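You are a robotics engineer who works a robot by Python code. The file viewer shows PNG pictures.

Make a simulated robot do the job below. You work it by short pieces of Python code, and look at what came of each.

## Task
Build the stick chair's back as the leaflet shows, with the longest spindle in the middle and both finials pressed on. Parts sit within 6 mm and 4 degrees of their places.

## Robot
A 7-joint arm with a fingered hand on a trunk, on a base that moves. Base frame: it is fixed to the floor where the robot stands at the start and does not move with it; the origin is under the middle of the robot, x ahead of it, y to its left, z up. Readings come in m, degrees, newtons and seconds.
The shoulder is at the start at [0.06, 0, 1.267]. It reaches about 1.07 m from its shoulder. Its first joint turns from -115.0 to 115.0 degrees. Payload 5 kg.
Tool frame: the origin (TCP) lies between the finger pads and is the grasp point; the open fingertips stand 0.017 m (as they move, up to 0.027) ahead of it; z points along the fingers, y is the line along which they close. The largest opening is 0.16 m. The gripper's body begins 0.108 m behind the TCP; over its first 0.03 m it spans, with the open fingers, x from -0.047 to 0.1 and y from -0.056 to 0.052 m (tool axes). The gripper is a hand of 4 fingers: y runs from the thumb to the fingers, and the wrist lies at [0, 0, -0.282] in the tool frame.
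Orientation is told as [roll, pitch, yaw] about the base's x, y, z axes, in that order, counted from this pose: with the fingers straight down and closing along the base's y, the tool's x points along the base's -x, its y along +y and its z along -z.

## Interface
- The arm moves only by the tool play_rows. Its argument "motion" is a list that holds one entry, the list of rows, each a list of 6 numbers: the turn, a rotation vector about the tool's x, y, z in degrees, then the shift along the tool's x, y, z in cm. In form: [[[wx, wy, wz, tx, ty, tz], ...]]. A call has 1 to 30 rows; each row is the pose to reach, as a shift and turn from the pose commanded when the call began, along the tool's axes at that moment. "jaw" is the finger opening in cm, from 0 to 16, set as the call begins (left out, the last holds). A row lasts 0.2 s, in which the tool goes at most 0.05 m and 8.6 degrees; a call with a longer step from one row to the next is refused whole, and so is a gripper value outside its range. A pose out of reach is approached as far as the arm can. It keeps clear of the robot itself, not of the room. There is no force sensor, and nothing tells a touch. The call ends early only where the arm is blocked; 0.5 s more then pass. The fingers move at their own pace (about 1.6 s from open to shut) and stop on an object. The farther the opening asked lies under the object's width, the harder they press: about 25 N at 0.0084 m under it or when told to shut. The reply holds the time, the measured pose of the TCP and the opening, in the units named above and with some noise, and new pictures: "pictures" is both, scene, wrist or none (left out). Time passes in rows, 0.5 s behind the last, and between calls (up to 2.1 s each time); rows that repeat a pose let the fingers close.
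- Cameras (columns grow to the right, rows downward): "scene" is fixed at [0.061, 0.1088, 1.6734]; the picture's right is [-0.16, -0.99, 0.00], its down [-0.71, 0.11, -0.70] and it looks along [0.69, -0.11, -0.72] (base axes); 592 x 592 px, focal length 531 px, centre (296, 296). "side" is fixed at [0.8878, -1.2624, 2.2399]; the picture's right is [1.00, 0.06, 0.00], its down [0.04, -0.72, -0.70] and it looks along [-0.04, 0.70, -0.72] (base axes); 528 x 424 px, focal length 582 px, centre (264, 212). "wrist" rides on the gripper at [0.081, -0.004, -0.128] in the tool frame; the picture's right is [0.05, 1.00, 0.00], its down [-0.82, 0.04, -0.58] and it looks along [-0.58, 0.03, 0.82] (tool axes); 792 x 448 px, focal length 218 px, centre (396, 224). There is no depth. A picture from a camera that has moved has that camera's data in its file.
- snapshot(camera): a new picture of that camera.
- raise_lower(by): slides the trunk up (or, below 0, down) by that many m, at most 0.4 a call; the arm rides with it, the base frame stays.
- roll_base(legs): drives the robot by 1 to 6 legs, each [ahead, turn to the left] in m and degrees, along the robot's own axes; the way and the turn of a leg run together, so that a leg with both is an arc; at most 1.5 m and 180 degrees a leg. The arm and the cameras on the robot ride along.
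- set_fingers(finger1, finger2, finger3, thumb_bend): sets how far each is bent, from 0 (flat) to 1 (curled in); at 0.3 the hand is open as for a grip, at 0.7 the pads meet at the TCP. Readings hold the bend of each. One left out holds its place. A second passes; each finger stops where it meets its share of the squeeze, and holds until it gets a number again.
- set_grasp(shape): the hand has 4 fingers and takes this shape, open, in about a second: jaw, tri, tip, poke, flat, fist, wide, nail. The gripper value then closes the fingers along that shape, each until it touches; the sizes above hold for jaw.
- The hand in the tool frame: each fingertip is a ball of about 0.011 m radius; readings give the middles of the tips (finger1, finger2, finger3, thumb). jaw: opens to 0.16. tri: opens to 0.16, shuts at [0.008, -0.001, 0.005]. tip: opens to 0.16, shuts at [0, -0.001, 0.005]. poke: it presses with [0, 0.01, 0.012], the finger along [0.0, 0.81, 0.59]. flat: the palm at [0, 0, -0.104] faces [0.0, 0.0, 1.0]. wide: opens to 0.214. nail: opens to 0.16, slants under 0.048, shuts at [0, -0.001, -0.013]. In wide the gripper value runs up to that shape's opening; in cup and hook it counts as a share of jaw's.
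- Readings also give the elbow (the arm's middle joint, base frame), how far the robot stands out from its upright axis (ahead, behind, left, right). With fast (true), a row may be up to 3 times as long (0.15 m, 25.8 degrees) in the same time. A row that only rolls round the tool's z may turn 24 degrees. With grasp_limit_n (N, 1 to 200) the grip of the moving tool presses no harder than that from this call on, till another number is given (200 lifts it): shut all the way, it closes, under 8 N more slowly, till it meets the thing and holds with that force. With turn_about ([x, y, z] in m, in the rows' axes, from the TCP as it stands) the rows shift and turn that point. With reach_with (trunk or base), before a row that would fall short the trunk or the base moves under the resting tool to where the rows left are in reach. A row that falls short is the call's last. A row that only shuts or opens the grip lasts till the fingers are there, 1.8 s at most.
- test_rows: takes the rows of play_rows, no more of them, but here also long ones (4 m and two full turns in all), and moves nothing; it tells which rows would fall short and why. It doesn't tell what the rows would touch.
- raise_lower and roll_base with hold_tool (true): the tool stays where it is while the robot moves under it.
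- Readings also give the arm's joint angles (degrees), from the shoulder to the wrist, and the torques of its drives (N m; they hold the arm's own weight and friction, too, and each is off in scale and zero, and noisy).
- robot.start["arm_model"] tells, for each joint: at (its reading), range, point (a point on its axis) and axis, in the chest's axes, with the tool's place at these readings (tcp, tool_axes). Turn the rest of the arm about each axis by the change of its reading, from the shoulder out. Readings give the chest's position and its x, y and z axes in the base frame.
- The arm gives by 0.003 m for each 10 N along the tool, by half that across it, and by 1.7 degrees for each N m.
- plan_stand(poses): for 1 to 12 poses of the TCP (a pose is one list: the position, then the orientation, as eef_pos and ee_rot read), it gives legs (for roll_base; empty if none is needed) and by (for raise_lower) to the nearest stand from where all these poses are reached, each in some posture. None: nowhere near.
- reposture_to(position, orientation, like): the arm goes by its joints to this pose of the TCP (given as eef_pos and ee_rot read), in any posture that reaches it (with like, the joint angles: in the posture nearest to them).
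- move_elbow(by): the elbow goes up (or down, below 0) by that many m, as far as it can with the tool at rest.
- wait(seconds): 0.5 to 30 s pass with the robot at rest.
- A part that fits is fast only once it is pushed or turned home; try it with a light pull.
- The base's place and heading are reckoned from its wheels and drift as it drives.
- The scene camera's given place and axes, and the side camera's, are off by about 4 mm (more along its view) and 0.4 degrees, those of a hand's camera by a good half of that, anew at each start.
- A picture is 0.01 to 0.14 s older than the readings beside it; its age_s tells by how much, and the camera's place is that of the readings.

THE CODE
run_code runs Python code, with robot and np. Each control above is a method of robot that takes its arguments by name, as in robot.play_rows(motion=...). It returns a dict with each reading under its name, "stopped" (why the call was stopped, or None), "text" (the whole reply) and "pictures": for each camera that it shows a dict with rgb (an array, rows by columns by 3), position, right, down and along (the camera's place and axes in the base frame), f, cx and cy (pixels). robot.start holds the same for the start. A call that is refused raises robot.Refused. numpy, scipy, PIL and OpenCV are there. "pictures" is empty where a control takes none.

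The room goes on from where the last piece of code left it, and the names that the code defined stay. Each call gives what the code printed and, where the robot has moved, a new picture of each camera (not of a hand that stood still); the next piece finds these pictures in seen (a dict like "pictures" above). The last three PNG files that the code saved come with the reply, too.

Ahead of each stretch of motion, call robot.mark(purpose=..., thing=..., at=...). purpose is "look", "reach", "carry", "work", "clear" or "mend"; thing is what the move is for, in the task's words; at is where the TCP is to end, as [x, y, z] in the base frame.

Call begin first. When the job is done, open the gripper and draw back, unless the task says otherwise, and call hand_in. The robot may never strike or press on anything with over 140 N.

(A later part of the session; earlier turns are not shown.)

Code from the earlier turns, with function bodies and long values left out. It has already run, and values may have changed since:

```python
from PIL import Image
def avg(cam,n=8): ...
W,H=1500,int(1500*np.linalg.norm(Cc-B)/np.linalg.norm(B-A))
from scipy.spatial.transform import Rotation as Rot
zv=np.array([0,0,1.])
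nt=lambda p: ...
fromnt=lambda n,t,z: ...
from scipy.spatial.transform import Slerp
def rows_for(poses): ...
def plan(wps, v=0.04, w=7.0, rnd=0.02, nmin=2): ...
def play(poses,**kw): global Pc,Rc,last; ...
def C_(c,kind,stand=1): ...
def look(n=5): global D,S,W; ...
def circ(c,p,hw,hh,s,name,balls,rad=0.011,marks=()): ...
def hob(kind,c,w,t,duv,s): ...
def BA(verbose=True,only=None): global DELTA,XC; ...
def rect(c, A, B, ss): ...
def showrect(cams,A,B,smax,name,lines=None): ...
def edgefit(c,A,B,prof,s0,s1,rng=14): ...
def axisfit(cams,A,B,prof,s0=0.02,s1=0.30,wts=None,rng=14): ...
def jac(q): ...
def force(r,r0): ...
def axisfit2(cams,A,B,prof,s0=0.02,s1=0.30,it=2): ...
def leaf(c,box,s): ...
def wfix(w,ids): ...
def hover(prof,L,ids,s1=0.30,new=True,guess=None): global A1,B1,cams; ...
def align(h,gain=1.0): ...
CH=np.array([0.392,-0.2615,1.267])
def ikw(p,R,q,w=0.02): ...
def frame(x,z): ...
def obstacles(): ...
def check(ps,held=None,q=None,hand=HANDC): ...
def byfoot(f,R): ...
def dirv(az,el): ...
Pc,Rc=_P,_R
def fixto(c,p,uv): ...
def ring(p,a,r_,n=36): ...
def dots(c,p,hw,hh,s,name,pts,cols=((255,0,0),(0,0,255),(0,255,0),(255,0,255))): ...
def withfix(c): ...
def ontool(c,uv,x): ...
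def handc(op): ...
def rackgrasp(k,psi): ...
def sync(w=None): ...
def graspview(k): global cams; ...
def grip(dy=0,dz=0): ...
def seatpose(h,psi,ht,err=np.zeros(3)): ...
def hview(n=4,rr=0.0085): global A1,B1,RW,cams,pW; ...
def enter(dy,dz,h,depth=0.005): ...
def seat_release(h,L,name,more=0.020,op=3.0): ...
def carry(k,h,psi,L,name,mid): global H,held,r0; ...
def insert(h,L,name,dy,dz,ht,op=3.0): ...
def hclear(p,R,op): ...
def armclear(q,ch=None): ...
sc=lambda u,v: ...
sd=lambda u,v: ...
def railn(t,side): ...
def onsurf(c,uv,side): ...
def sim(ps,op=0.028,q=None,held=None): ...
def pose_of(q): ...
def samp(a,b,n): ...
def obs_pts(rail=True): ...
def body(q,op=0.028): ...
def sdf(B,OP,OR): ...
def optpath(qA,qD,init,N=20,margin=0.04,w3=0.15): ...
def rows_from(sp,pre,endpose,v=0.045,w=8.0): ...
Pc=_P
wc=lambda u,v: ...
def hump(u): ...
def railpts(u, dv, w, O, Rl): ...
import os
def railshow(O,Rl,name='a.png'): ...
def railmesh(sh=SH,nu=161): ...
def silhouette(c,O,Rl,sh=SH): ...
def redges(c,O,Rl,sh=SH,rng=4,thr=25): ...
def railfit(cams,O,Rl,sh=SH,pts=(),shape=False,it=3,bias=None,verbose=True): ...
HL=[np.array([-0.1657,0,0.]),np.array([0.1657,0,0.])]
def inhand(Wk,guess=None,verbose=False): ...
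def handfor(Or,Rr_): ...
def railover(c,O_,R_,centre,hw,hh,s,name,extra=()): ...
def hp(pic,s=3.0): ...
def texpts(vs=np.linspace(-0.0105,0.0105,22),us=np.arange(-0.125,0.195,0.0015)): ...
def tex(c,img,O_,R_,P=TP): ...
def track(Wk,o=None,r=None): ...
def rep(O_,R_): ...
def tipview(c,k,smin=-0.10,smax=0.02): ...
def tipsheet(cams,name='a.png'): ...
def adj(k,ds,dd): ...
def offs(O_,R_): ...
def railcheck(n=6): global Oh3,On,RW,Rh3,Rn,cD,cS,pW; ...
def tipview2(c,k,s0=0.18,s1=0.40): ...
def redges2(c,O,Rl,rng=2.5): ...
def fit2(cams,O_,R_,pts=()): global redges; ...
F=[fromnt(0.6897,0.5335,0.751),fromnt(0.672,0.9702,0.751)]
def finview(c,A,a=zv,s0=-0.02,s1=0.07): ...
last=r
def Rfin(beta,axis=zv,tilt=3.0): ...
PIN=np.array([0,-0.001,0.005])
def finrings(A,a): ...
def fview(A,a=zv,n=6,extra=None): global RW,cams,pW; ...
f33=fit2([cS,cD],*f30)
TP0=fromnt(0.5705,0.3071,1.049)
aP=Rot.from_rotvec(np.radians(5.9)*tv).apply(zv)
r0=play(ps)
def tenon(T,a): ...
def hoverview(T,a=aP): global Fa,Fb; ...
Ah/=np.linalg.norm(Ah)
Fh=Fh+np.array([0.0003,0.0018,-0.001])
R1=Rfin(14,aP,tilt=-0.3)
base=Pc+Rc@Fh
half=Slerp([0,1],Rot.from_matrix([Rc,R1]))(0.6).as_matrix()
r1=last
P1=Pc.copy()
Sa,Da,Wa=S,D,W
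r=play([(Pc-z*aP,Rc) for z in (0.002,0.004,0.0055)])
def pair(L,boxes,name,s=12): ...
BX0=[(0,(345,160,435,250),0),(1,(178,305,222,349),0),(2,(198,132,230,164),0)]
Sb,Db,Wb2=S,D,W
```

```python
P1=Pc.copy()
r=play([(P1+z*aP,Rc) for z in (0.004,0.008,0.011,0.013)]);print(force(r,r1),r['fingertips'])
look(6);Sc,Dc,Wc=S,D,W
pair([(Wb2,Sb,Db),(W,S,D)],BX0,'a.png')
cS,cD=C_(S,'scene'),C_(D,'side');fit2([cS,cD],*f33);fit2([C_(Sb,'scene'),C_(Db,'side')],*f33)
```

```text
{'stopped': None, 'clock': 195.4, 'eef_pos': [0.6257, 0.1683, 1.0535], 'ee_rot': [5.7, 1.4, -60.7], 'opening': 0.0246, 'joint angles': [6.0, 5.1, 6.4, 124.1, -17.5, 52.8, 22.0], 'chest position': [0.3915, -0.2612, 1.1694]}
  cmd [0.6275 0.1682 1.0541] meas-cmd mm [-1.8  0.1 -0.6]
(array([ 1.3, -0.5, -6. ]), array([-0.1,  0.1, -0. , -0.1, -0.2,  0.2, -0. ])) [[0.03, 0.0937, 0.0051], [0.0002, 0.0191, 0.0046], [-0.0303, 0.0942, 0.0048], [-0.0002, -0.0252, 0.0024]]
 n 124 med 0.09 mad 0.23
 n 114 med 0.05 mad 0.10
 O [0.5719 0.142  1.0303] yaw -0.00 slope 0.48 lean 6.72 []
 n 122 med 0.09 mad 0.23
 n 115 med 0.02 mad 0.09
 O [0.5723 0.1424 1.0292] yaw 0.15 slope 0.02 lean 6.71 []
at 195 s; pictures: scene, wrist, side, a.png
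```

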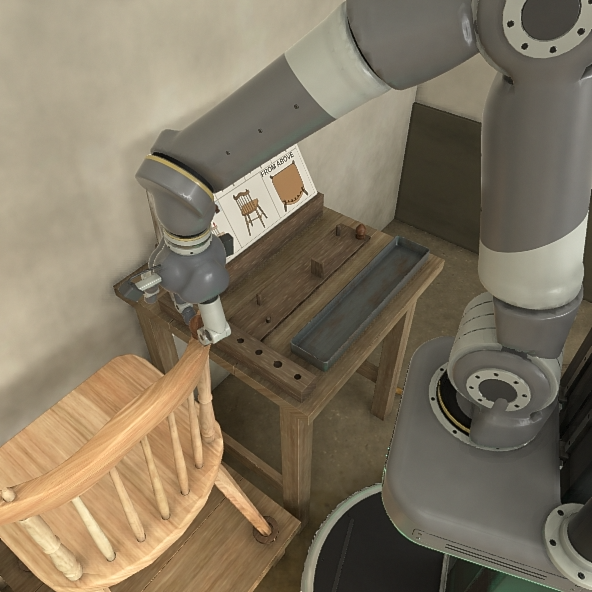

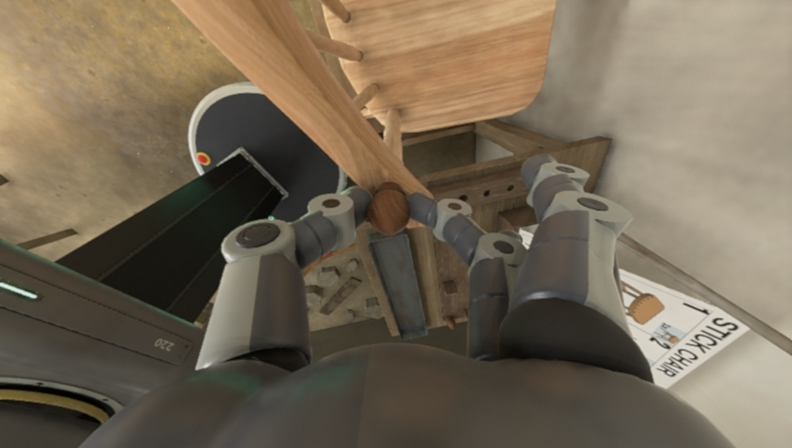

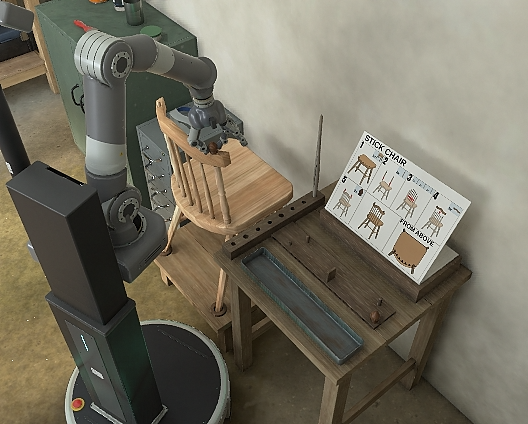

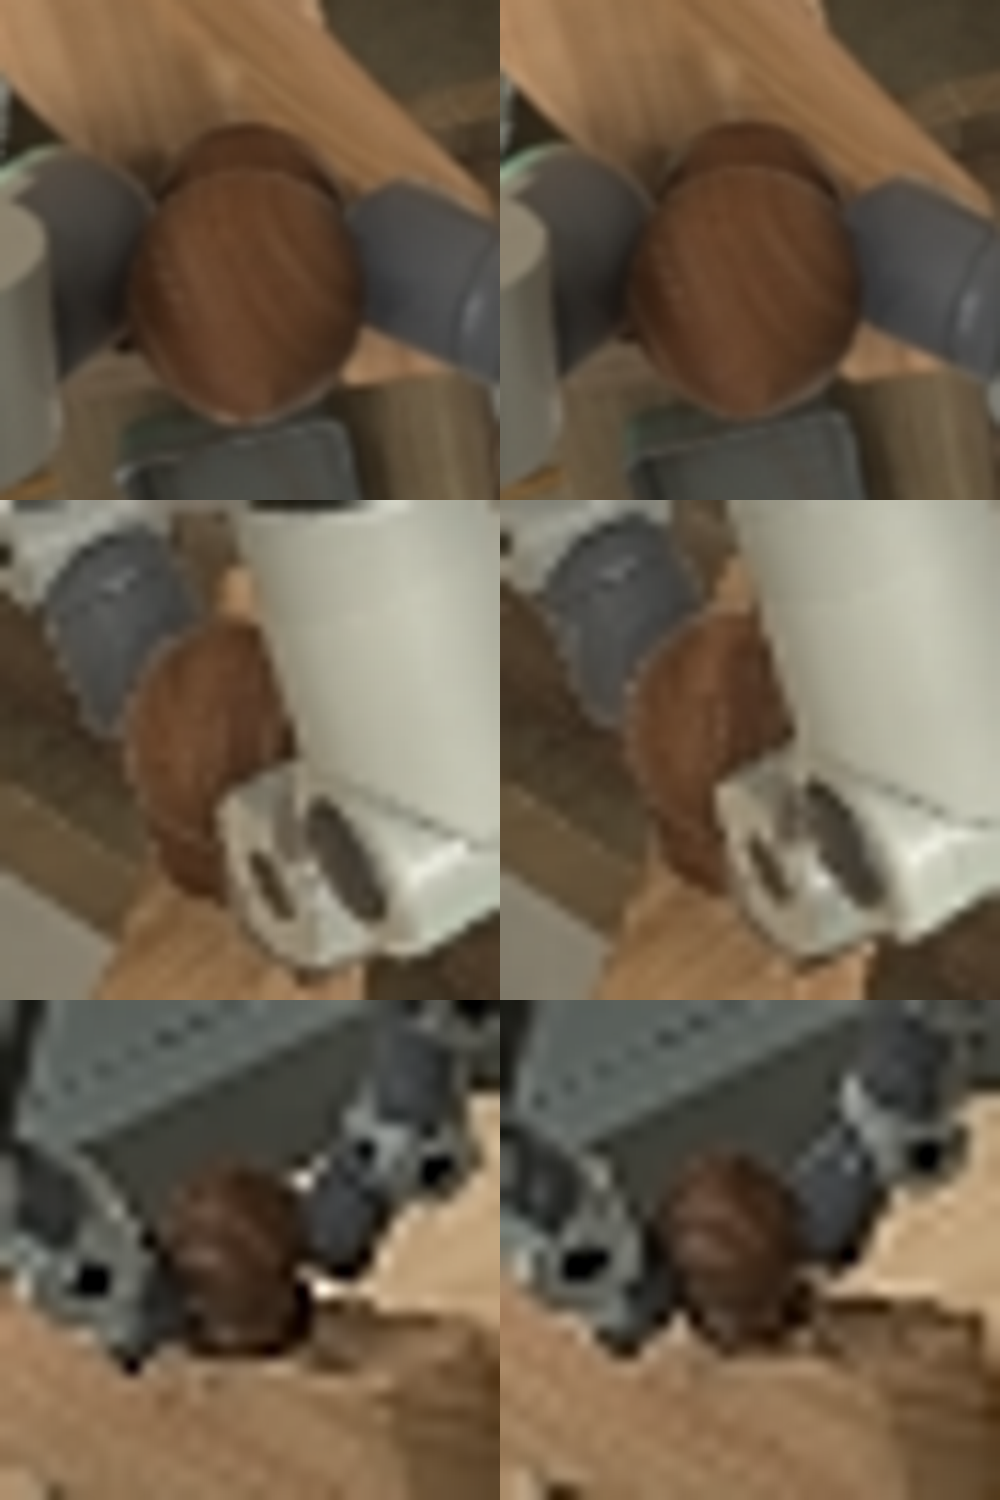

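```python
P1=Pc.copy()
r=play([(P1-z*aP,Rc) for z in (0.003,0.006,0.009,0.009,0.007,0.005)]);print(force(r,r1),r['fingertips'])
robot.mark(purpose='clear',thing='finial',at=list(Pc+0.06*aP))
r=play([(Pc,Rc)],jaw=4.2);print(r['fingertips'],r['opening'])
Rg=Rfin(14,zv,tilt=0)
g=F[1]+[0,0,0.0225]-Rg@PIN-fromnt(-0.001,0.0022,0.0)
ps=plan([(Pc+0.055*aP,Rc),(fromnt(0.62,0.45,1.09),Rc),(fromnt(0.665,0.90,0.90),Rg),(g+[0,0,0.055],Rg),(g,Rg)],v=0.042,rnd=0.012)
q=np.array(last['joint angles'])
for p,R in ps:
    q,e=ikw(p,R,q,w=0.1);print(nt(p).round(3),round(e,3),end=' ')
print(q.round())
print(robot.test_rows(motion=[rows_for(ps)])['text'].split('fingertips')[0])
look(6);cS,cD=C_(S,'scene'),C_(D,'side');fit2([cS,cD],*f33);pair([(Wb2,Sb,Db),(W,S,D)],BX0,'a.png')
```

```text
{'stopped': None, 'clock': 197.1, 'eef_pos': [0.6269, 0.1677, 1.0484], 'ee_rot': [5.6, 1.4, -60.8], 'opening': 0.0245, 'joint angles': [6.1, 5.5, 6.3, 124.4, -17.4, 52.1, 22.2], 'chest position': [0.3914, -0.2616, 1.1694]}
  cmd [0.6279 0.1686 1.0491] meas-cmd mm [-1.  -0.9 -0.7]
(array([ 2.8, -0.4, -0.3]), array([-0.2, -0.2, -0. ,  0.3, -0.2, -0.4,  0. ])) [[0.0299, 0.0937, 0.0055], [-0.0001, 0.0203, 0.0061], [-0.0299, 0.0931, 0.0055], [0.0003, -0.0247, 0.0026]]
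{'stopped': None, 'clock': 198.6, 'eef_pos': [0.6268, 0.1674, 1.0482], 'ee_rot': [5.4, 1.5, -60.7], 'opening': 0.043, 'joint angles': [6.1, 5.6, 6.3, 124.3, -17.3, 52.3, 21.9], 'chest position': [0.3915, -0.2617, 1.1694]}
  cmd [0.6279 0.1686 1.0491] meas-cmd mm [-1.1 -1.2 -0.9]
[[0.0298, 0.1223, -0.0143], [0.0002, 0.0326, 0.0056], [-0.0304, 0.1244, -0.0151], [0.0004, -0.0337, 0.0036]] 0.043
[0.572 0.307 1.06 ] 0.0 [0.569 0.308 1.09 ] 0.0 [0.578 0.335 1.101] 0.0 [0.592 0.375 1.097] 0.0 [0.607 0.414 1.093] 0.0 [0.62  0.454 1.087] 0.0 [0.624 0.493 1.072] 0.0 [0.628 0.532 1.055] 0.0 [0.632 0.571 1.039] 0.0 [0.636 0.61  1.023] 0.0 [0.64  0.649 1.006] 0.0 [0.644 0.688 0.99 ] 0.0 [0.648 0.727 0.973] 0.0 [0.652 0.766 0.957] 0.0 [0.655 0.805 0.94 ] 0.0 [0.659 0.843 0.924] 0.0 [0.663 0.882 0.907] 0.0 [0.667 0.917 0.884] 0.0 [0.671 0.947 0.854] 0.0 [0.674 0.968 0.821] 0.0 [0.674 0.968 0.789] 0.0 [0.674 0.968 0.778] 0.0 [ 62.  74.  -8.  49.  -9.  68. -54.]
every row is in reach

 n 124 med 0.08 mad 0.21
 n 112 med 0.00 mad 0.10
 O [0.5719 0.1433 1.0291] yaw 0.10 slope -0.09 lean 6.90 []
at 199 s; pictures: scene, wrist, side, a.png
```

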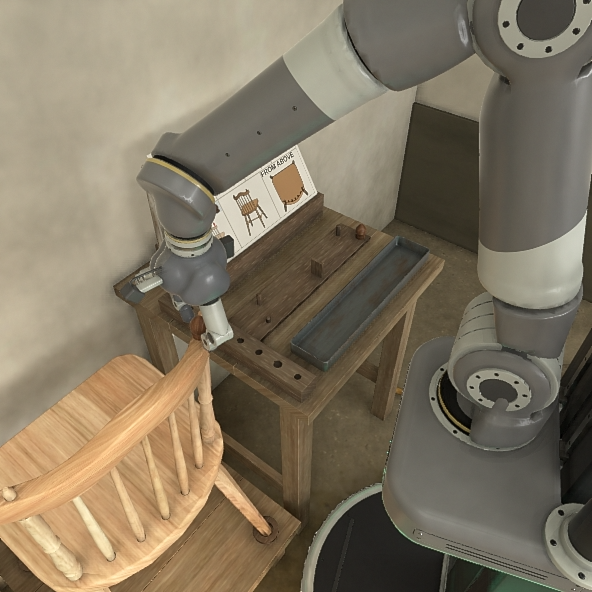

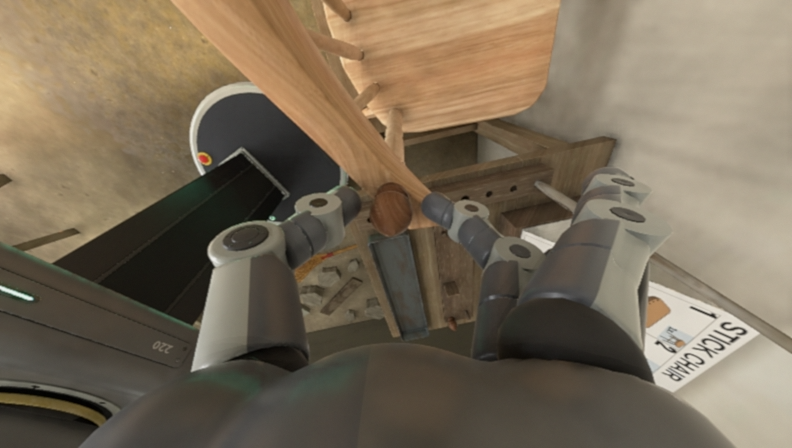

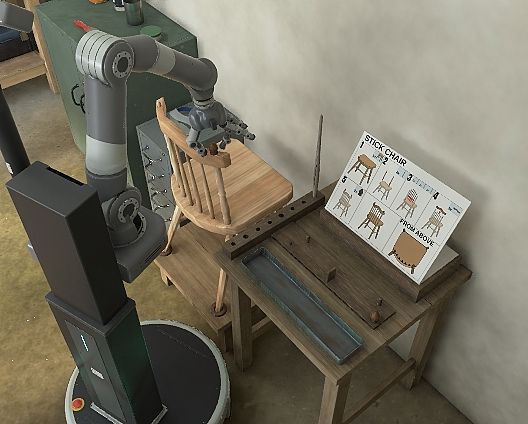

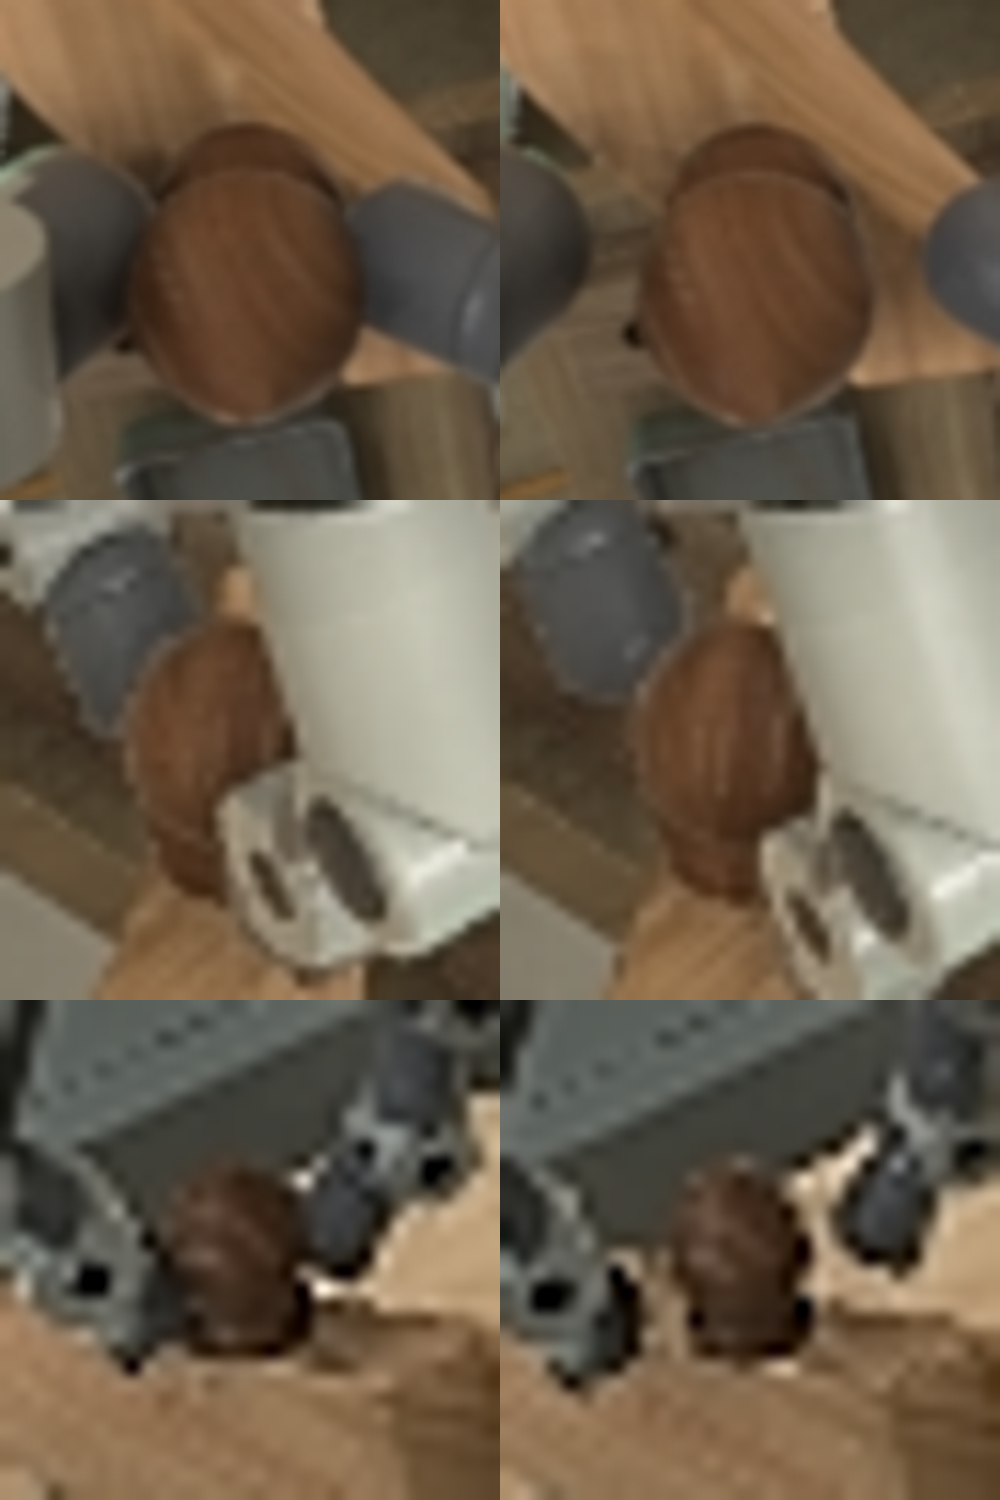

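```python
robot.mark(purpose='reach',thing='finial',at=list(g))
ps=plan([(Pc+0.06*aP,Rc),(fromnt(0.62,0.45,1.10),Rc),(fromnt(0.665,0.90,0.90),Rg),(g+[0,0,0.06],Rg),(g,Rg)],v=0.04,rnd=0.009)
ps=ps[:-2]+[(g+[0,0,0.02],Rg),(g+[0,0,0.006],Rg),(g,Rg)]
print([nt(p).round(3) for p,R in ps[:4]],[nt(p).round(3) for p,R in ps[-6:]])
r=play(ps);CH[2]=last['chest position'][2];print(r['fingertips'])
PRO=np.array([(0,11.3),(6,12.0),(10,10),(14,12.3),(18,14),(22,14.6),(26,14.2),(30,12.9),(35,10.3),(40,6.8),(44,3.5),(46,0.5)])/1000
fview(F[1]);W35,S35,D35=W,S,D
```

```text
[array([0.572, 0.307, 1.059]), array([0.569, 0.307, 1.09 ]), array([0.575, 0.327, 1.108]), array([0.589, 0.366, 1.105])] [array([0.668, 0.922, 0.88 ]), array([0.672, 0.952, 0.853]), array([0.674, 0.968, 0.819]), array([0.674, 0.968, 0.798]), array([0.674, 0.968, 0.784]), array([0.674, 0.968, 0.778])]
{'stopped': None, 'clock': 203.7, 'eef_pos': [1.1538, -0.2438, 0.7792], 'ee_rot': [-0.1, 0.1, -60.7], 'opening': 0.043, 'joint angles': [61.6, 74.3, -8.4, 48.3, -9.3, 68.2, -54.7], 'chest position': [0.3915, -0.2617, 1.1711]}
  cmd [ 1.1541 -0.2445  0.7785] meas-cmd mm [-0.3  0.7  0.7]
[[0.0292, 0.1243, -0.0145], [0.0002, 0.0326, 0.0056], [-0.0304, 0.1244, -0.0151], [0.0004, -0.0337, 0.0036]]
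centre in hand [ 0.  -1.   7.8]
a.png [330 137] 9
b.png [331 202] 18
c.png [356 299] 30
at 204 s; pictures: scene, wrist, side, a.png, b.png, c.png
```

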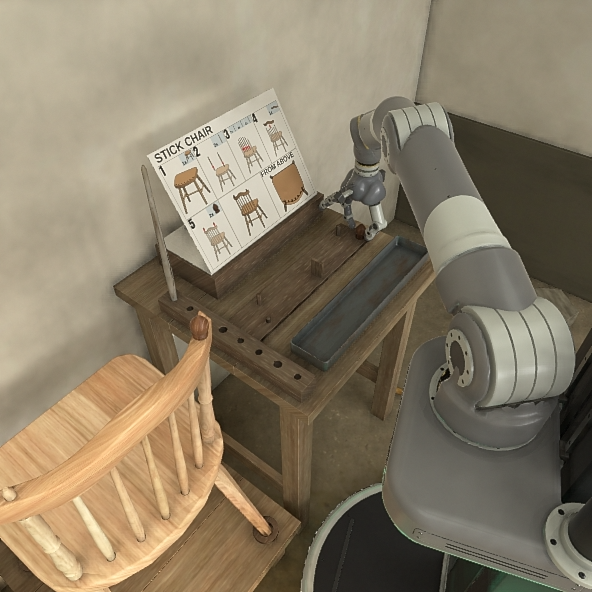

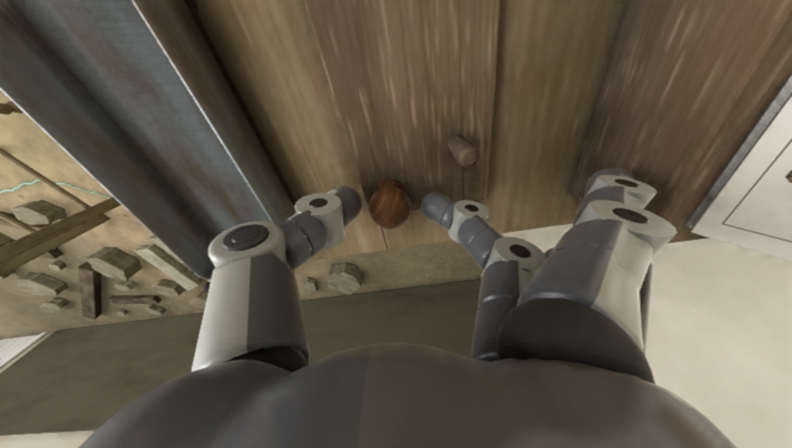

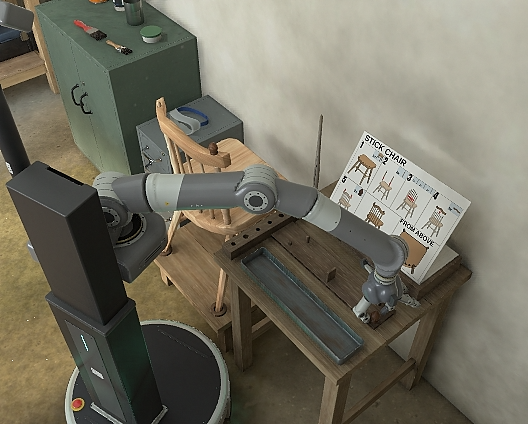

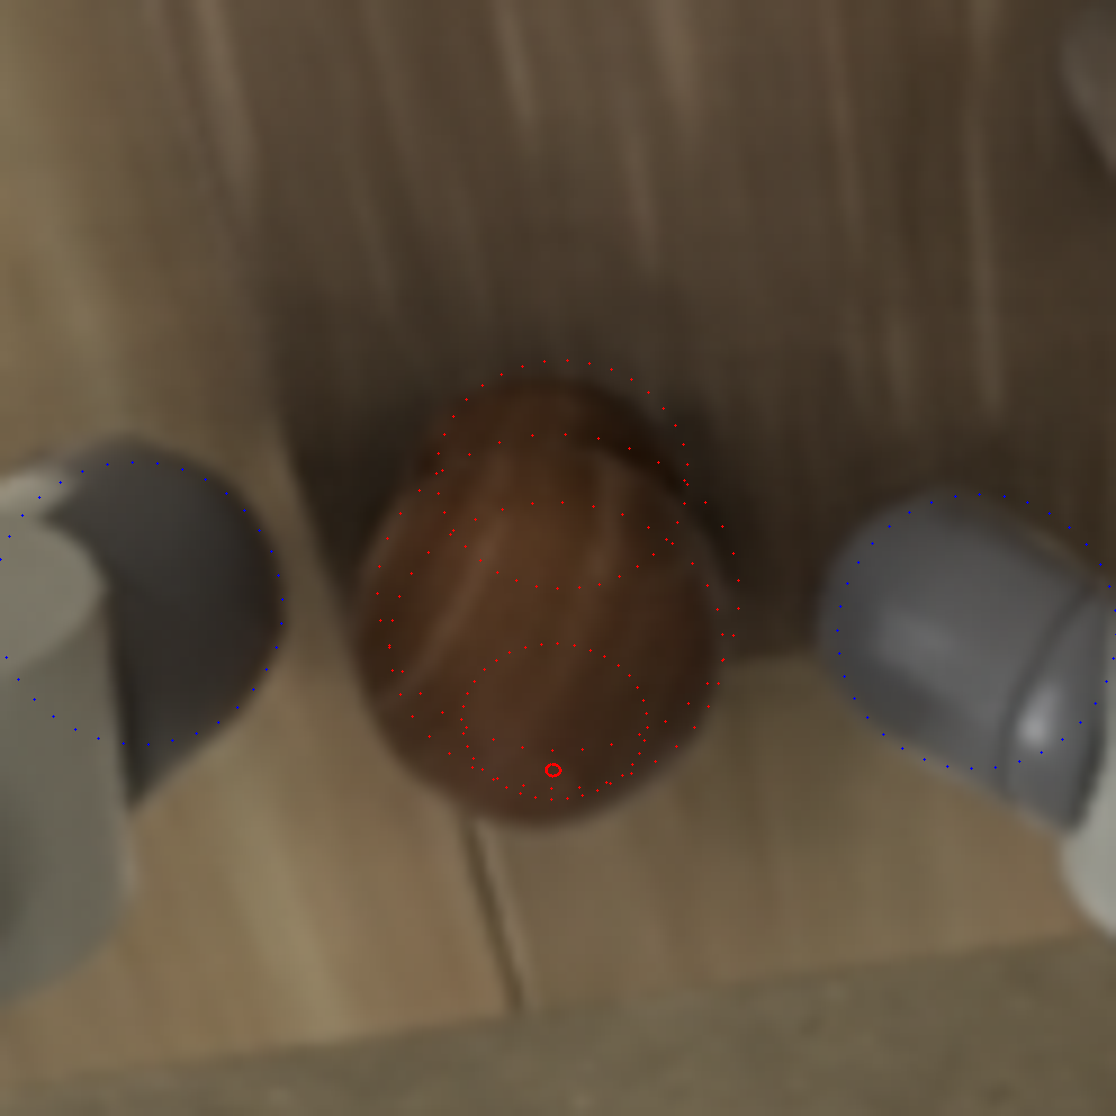

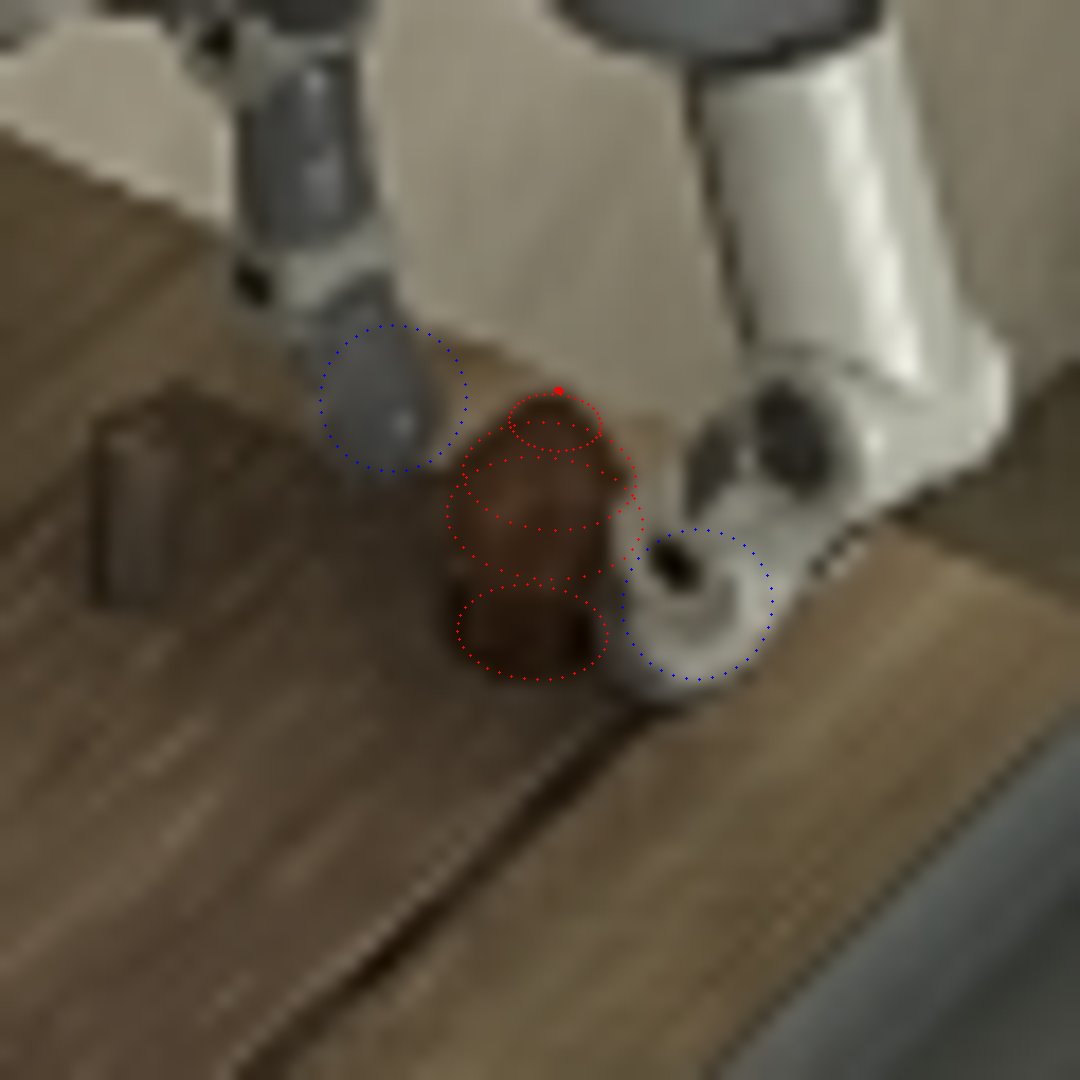

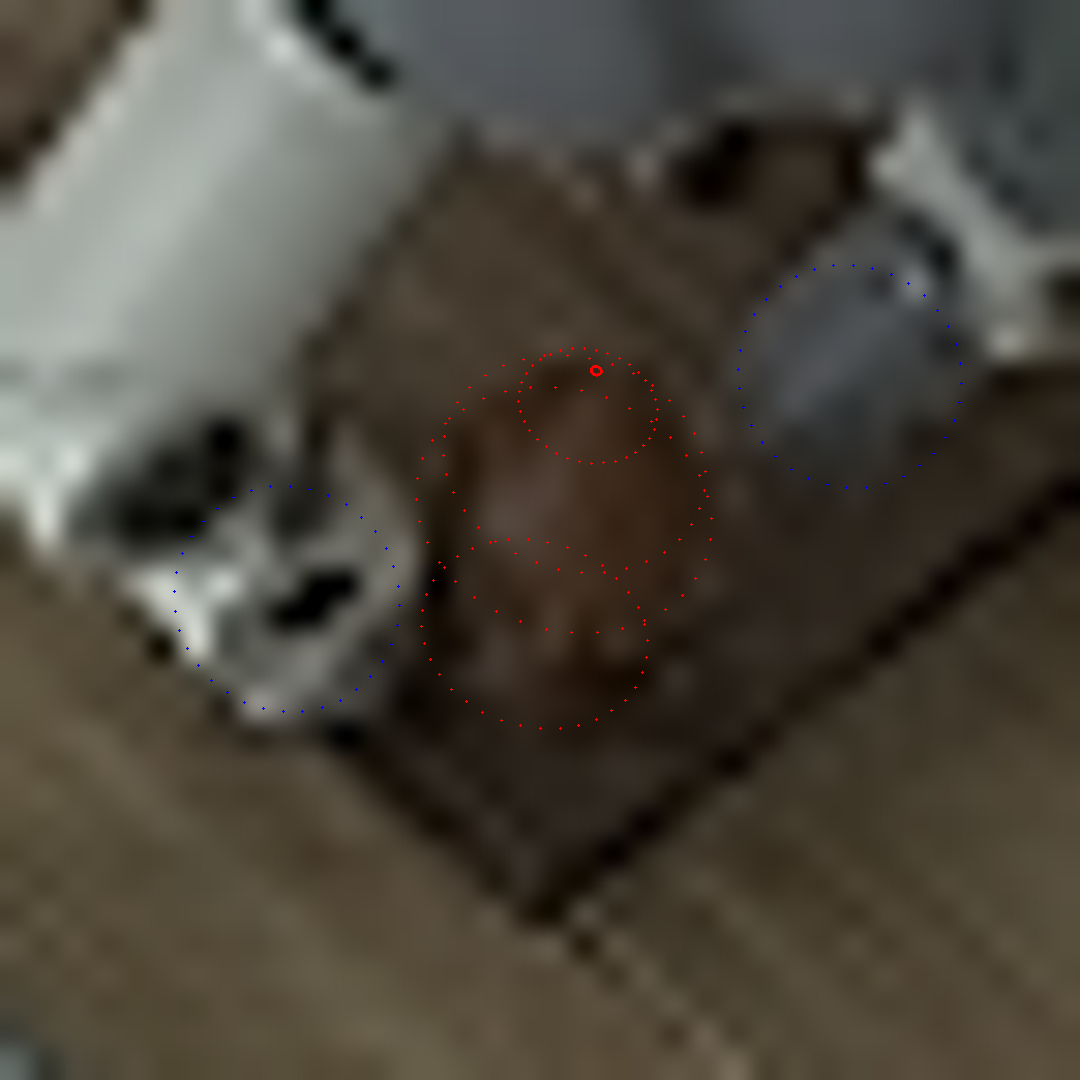

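```python
look(10);S36,D36=S,D;cS,cD=C_(S,'scene'),C_(D,'side');f36=fit2([cS,cD],*f33)
TP6=fromnt(0.570,-0.0220,1.0495)
A0=f36[0]+f36[1]@HL[1];print(nt(A0),nt(f36[0]+f36[1]@HL[0]))
out=[]
for c,hw,s in ((cS,22,16),(cD,11,32)):
    dots(c,A0+0.02*aP,hw,hw,s,'t.png',[finrings(A0,aP)]);out.append(np.array(Image.open('t.png')))
for c,hw,s in ((cS,22,16),(cD,11,32)):
    dots(c,TP6-0.01*aP,hw,hw,s,'t.png',[tenon(TP6,aP)]);out.append(np.array(Image.open('t.png')))
os.remove('t.png');Image.fromarray(np.vstack([np.hstack(out[:2]),np.hstack(out[2:])])).save('a.png')
```

```text
n 134 med 0.08 mad 0.23
 n 131 med 0.03 mad 0.09
 O [0.5718 0.1431 1.0292] yaw 0.02 slope -0.08 lean 6.92 []
[0.5719 0.3088 1.029 ] [ 0.5717 -0.0226  1.0295]
t.png [177 305] 16
t.png [201 137] 32
t.png [-14 469] 16
t.png [147  92] 32
at 204 s; pictures: a.png
```

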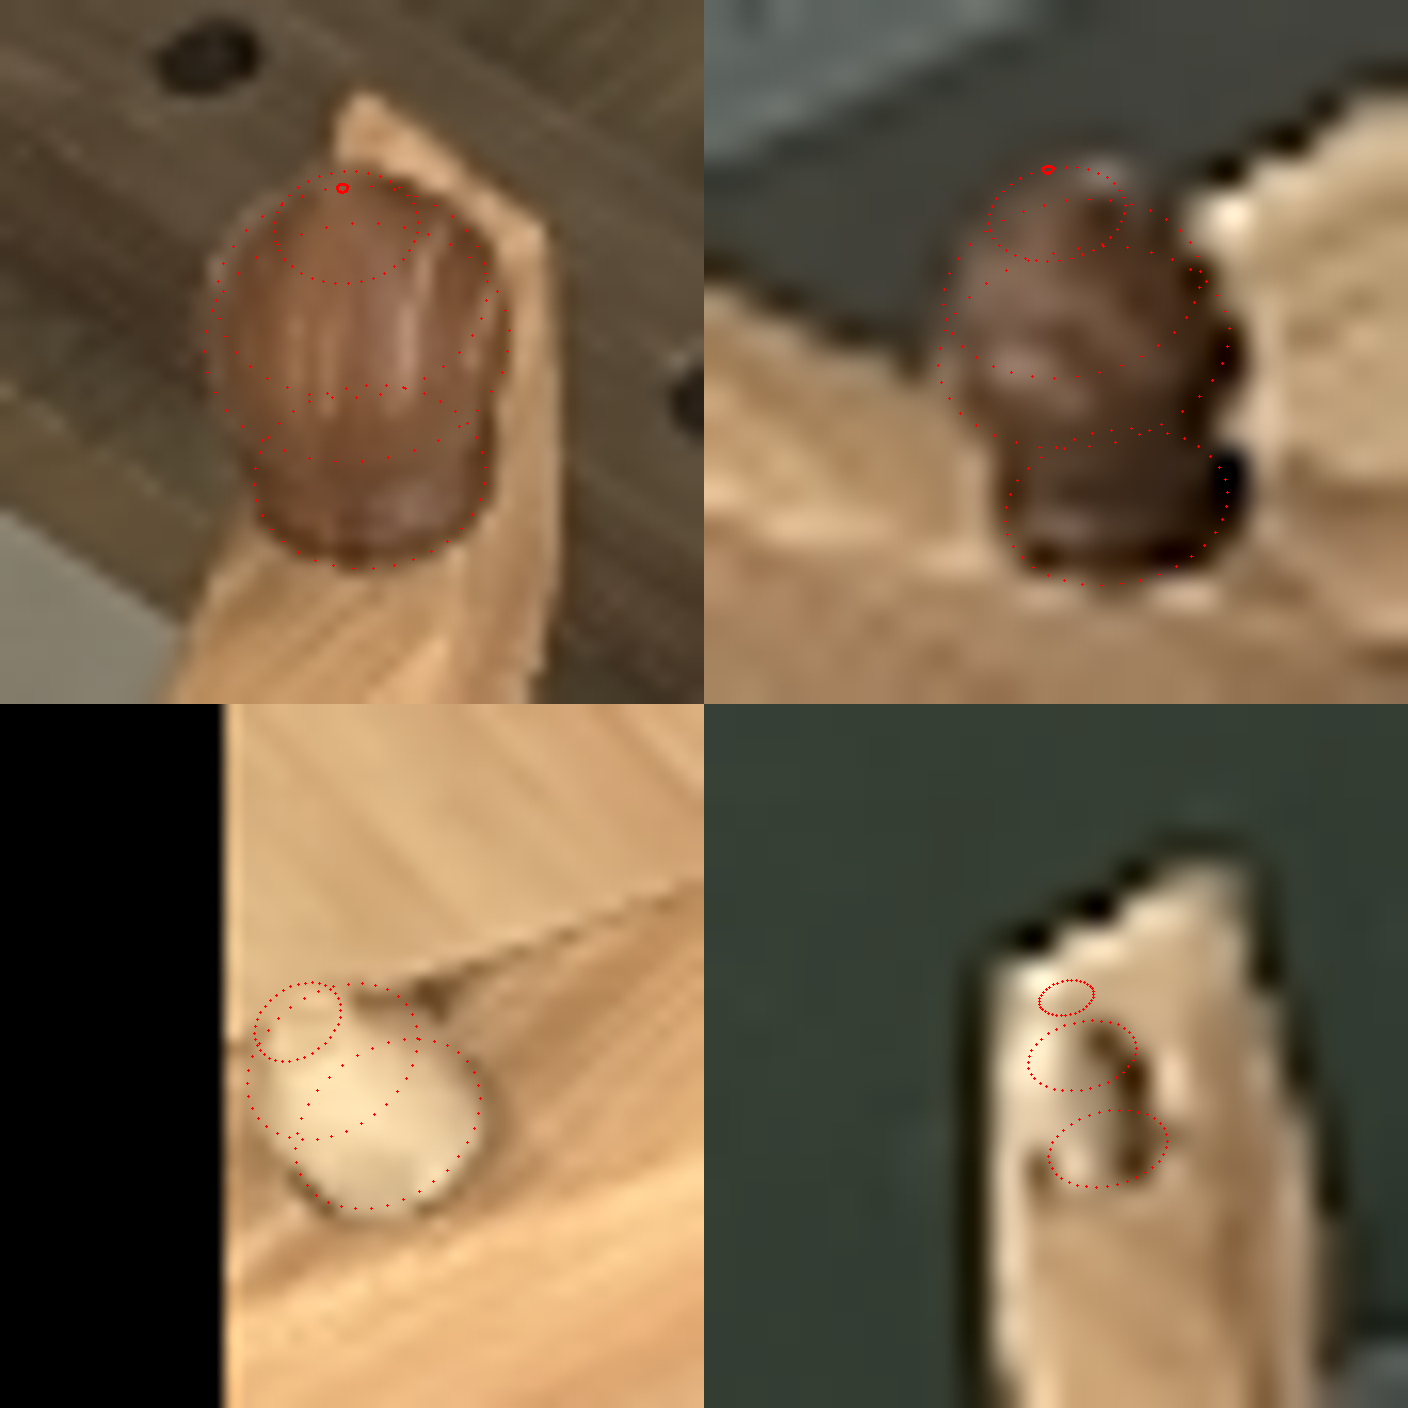

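```python
r=play([(Pc+0.0015*Rc[:,2]-0.0012*Rc[:,0],Rc)],jaw=0)
r=play([(Pc,Rc)],jaw=0);print(r['fingertips'],r['opening'])
assert 0.022<r['opening']<0.030
W37=avg('wrist',4)
TP6=fromnt(0.5695,-0.0221,1.0495)
RH=Rfin(14,aP,tilt=0);pH=TP6+0.012*aP-RH@Fh-fromnt(-0.001,0.001,0.0)
lift=[(Pc+[0,0,z],Rc) for z in (0.003,0.011,0.026)]
_P=Pc.copy();Pc=lift[-1][0]
ps=lift+plan([(_P+[0,0,0.07],Rc),(fromnt(0.61,0.48,1.135),RH),(fromnt(0.575,0.12,1.135),RH),(pH+0.025*aP,RH),(pH,RH)],v=0.048,rnd=0.012)
Pc=_P
print(len(ps),[nt(p).round(3) for p,R in ps])
t=robot.test_rows(motion=[rows_for(ps)])['text'];print(t.split('fingertips')[0]);assert t.startswith('every') and len(ps)<=30
robot.mark(purpose='carry',thing='finial',at=list(pH-0.022*aP))
r0=play(ps);CH[2]=last['chest position'][2];print(r0['fingertips'])
hoverview(TP6)
```

```text
{'stopped': None, 'clock': 204.4, 'eef_pos': [1.1543, -0.2454, 0.7783], 'ee_rot': [0.0, 0.1, -60.7], 'opening': 0.0312, 'joint angles': [61.8, 74.5, -8.4, 48.2, -9.2, 68.1, -54.7], 'chest position': [0.3915, -0.2617, 1.1711]}
  cmd [ 1.1547 -0.2455  0.777 ] meas-cmd mm [-0.4  0.1  1.3]
{'stopped': None, 'clock': 205.1, 'eef_pos': [1.1541, -0.2456, 0.7779], 'ee_rot': [-0.1, 0.1, -60.7], 'opening': 0.0257, 'joint angles': [61.8, 74.6, -8.4, 48.1, -9.2, 68.1, -54.7], 'chest position': [0.3915, -0.2618, 1.1711]}
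  cmd [ 1.1547 -0.2455  0.777 ] meas-cmd mm [-0.6 -0.1  0.9]
[[0.029, 0.1175, -0.0091], [0.0002, 0.0207, 0.0056], [-0.029, 0.1178, -0.0088], [-0.0002, -0.0246, 0.0042]] 0.0257
29 [array([0.674, 0.969, 0.78 ]), array([0.674, 0.969, 0.788]), array([0.674, 0.969, 0.803]), array([0.674, 0.969, 0.815]), array([0.673, 0.963, 0.847]), array([0.668, 0.925, 0.873]), array([0.663, 0.884, 0.897]), array([0.657, 0.843, 0.921]), array([0.652, 0.802, 0.945]), array([0.647, 0.761, 0.969]), array([0.641, 0.721, 0.993]), array([0.636, 0.68 , 1.018]), array([0.631, 0.639, 1.042]), array([0.625, 0.598, 1.066]), array([0.62 , 0.557, 1.09 ]), array([0.615, 0.516, 1.114]), array([0.609, 0.474, 1.134]), array([0.605, 0.427, 1.135]), array([0.6  , 0.379, 1.135]), array([0.596, 0.331, 1.135]), array([0.591, 0.284, 1.135]), array([0.586, 0.236, 1.135]), array([0.582, 0.189, 1.135]), array([0.577, 0.141, 1.135]), array([0.574, 0.094, 1.13 ]), array([0.571, 0.047, 1.122]), array([ 0.569, -0.   ,  1.114]), array([ 0.569, -0.022,  1.097]), array([ 0.57 , -0.023,  1.085])]
every row is in reach

{'stopped': None, 'clock': 211.4, 'eef_pos': [0.3984, 0.4046, 1.0835], 'ee_rot': [5.6, 1.2, -60.5], 'opening': 0.0251, 'joint angles': [-16.9, 30.1, 20.6, 85.5, -37.6, 74.9, 53.8], 'chest position': [0.3911, -0.2614, 1.1706]}
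  cmd [0.4    0.4066 1.0853] meas-cmd mm [-1.6 -2.  -1.8]
[[0.0297, 0.0942, 0.0044], [0.0002, 0.0207, 0.0056], [-0.0297, 0.0995, 0.0028], [-0.0001, -0.023, 0.0025]]
base - tip (n,t) mm [-2.1  0.6 -0.2] h 10.7 axis [-6.  -0.1]
centre in hand [ 0.4 -1.9  3. ]
a.png [328 139] 9
b.png [-31 451] 18
c.png [138  77] 30
at 211 s; pictures: scene, wrist, side, a.png, b.png, c.png
```

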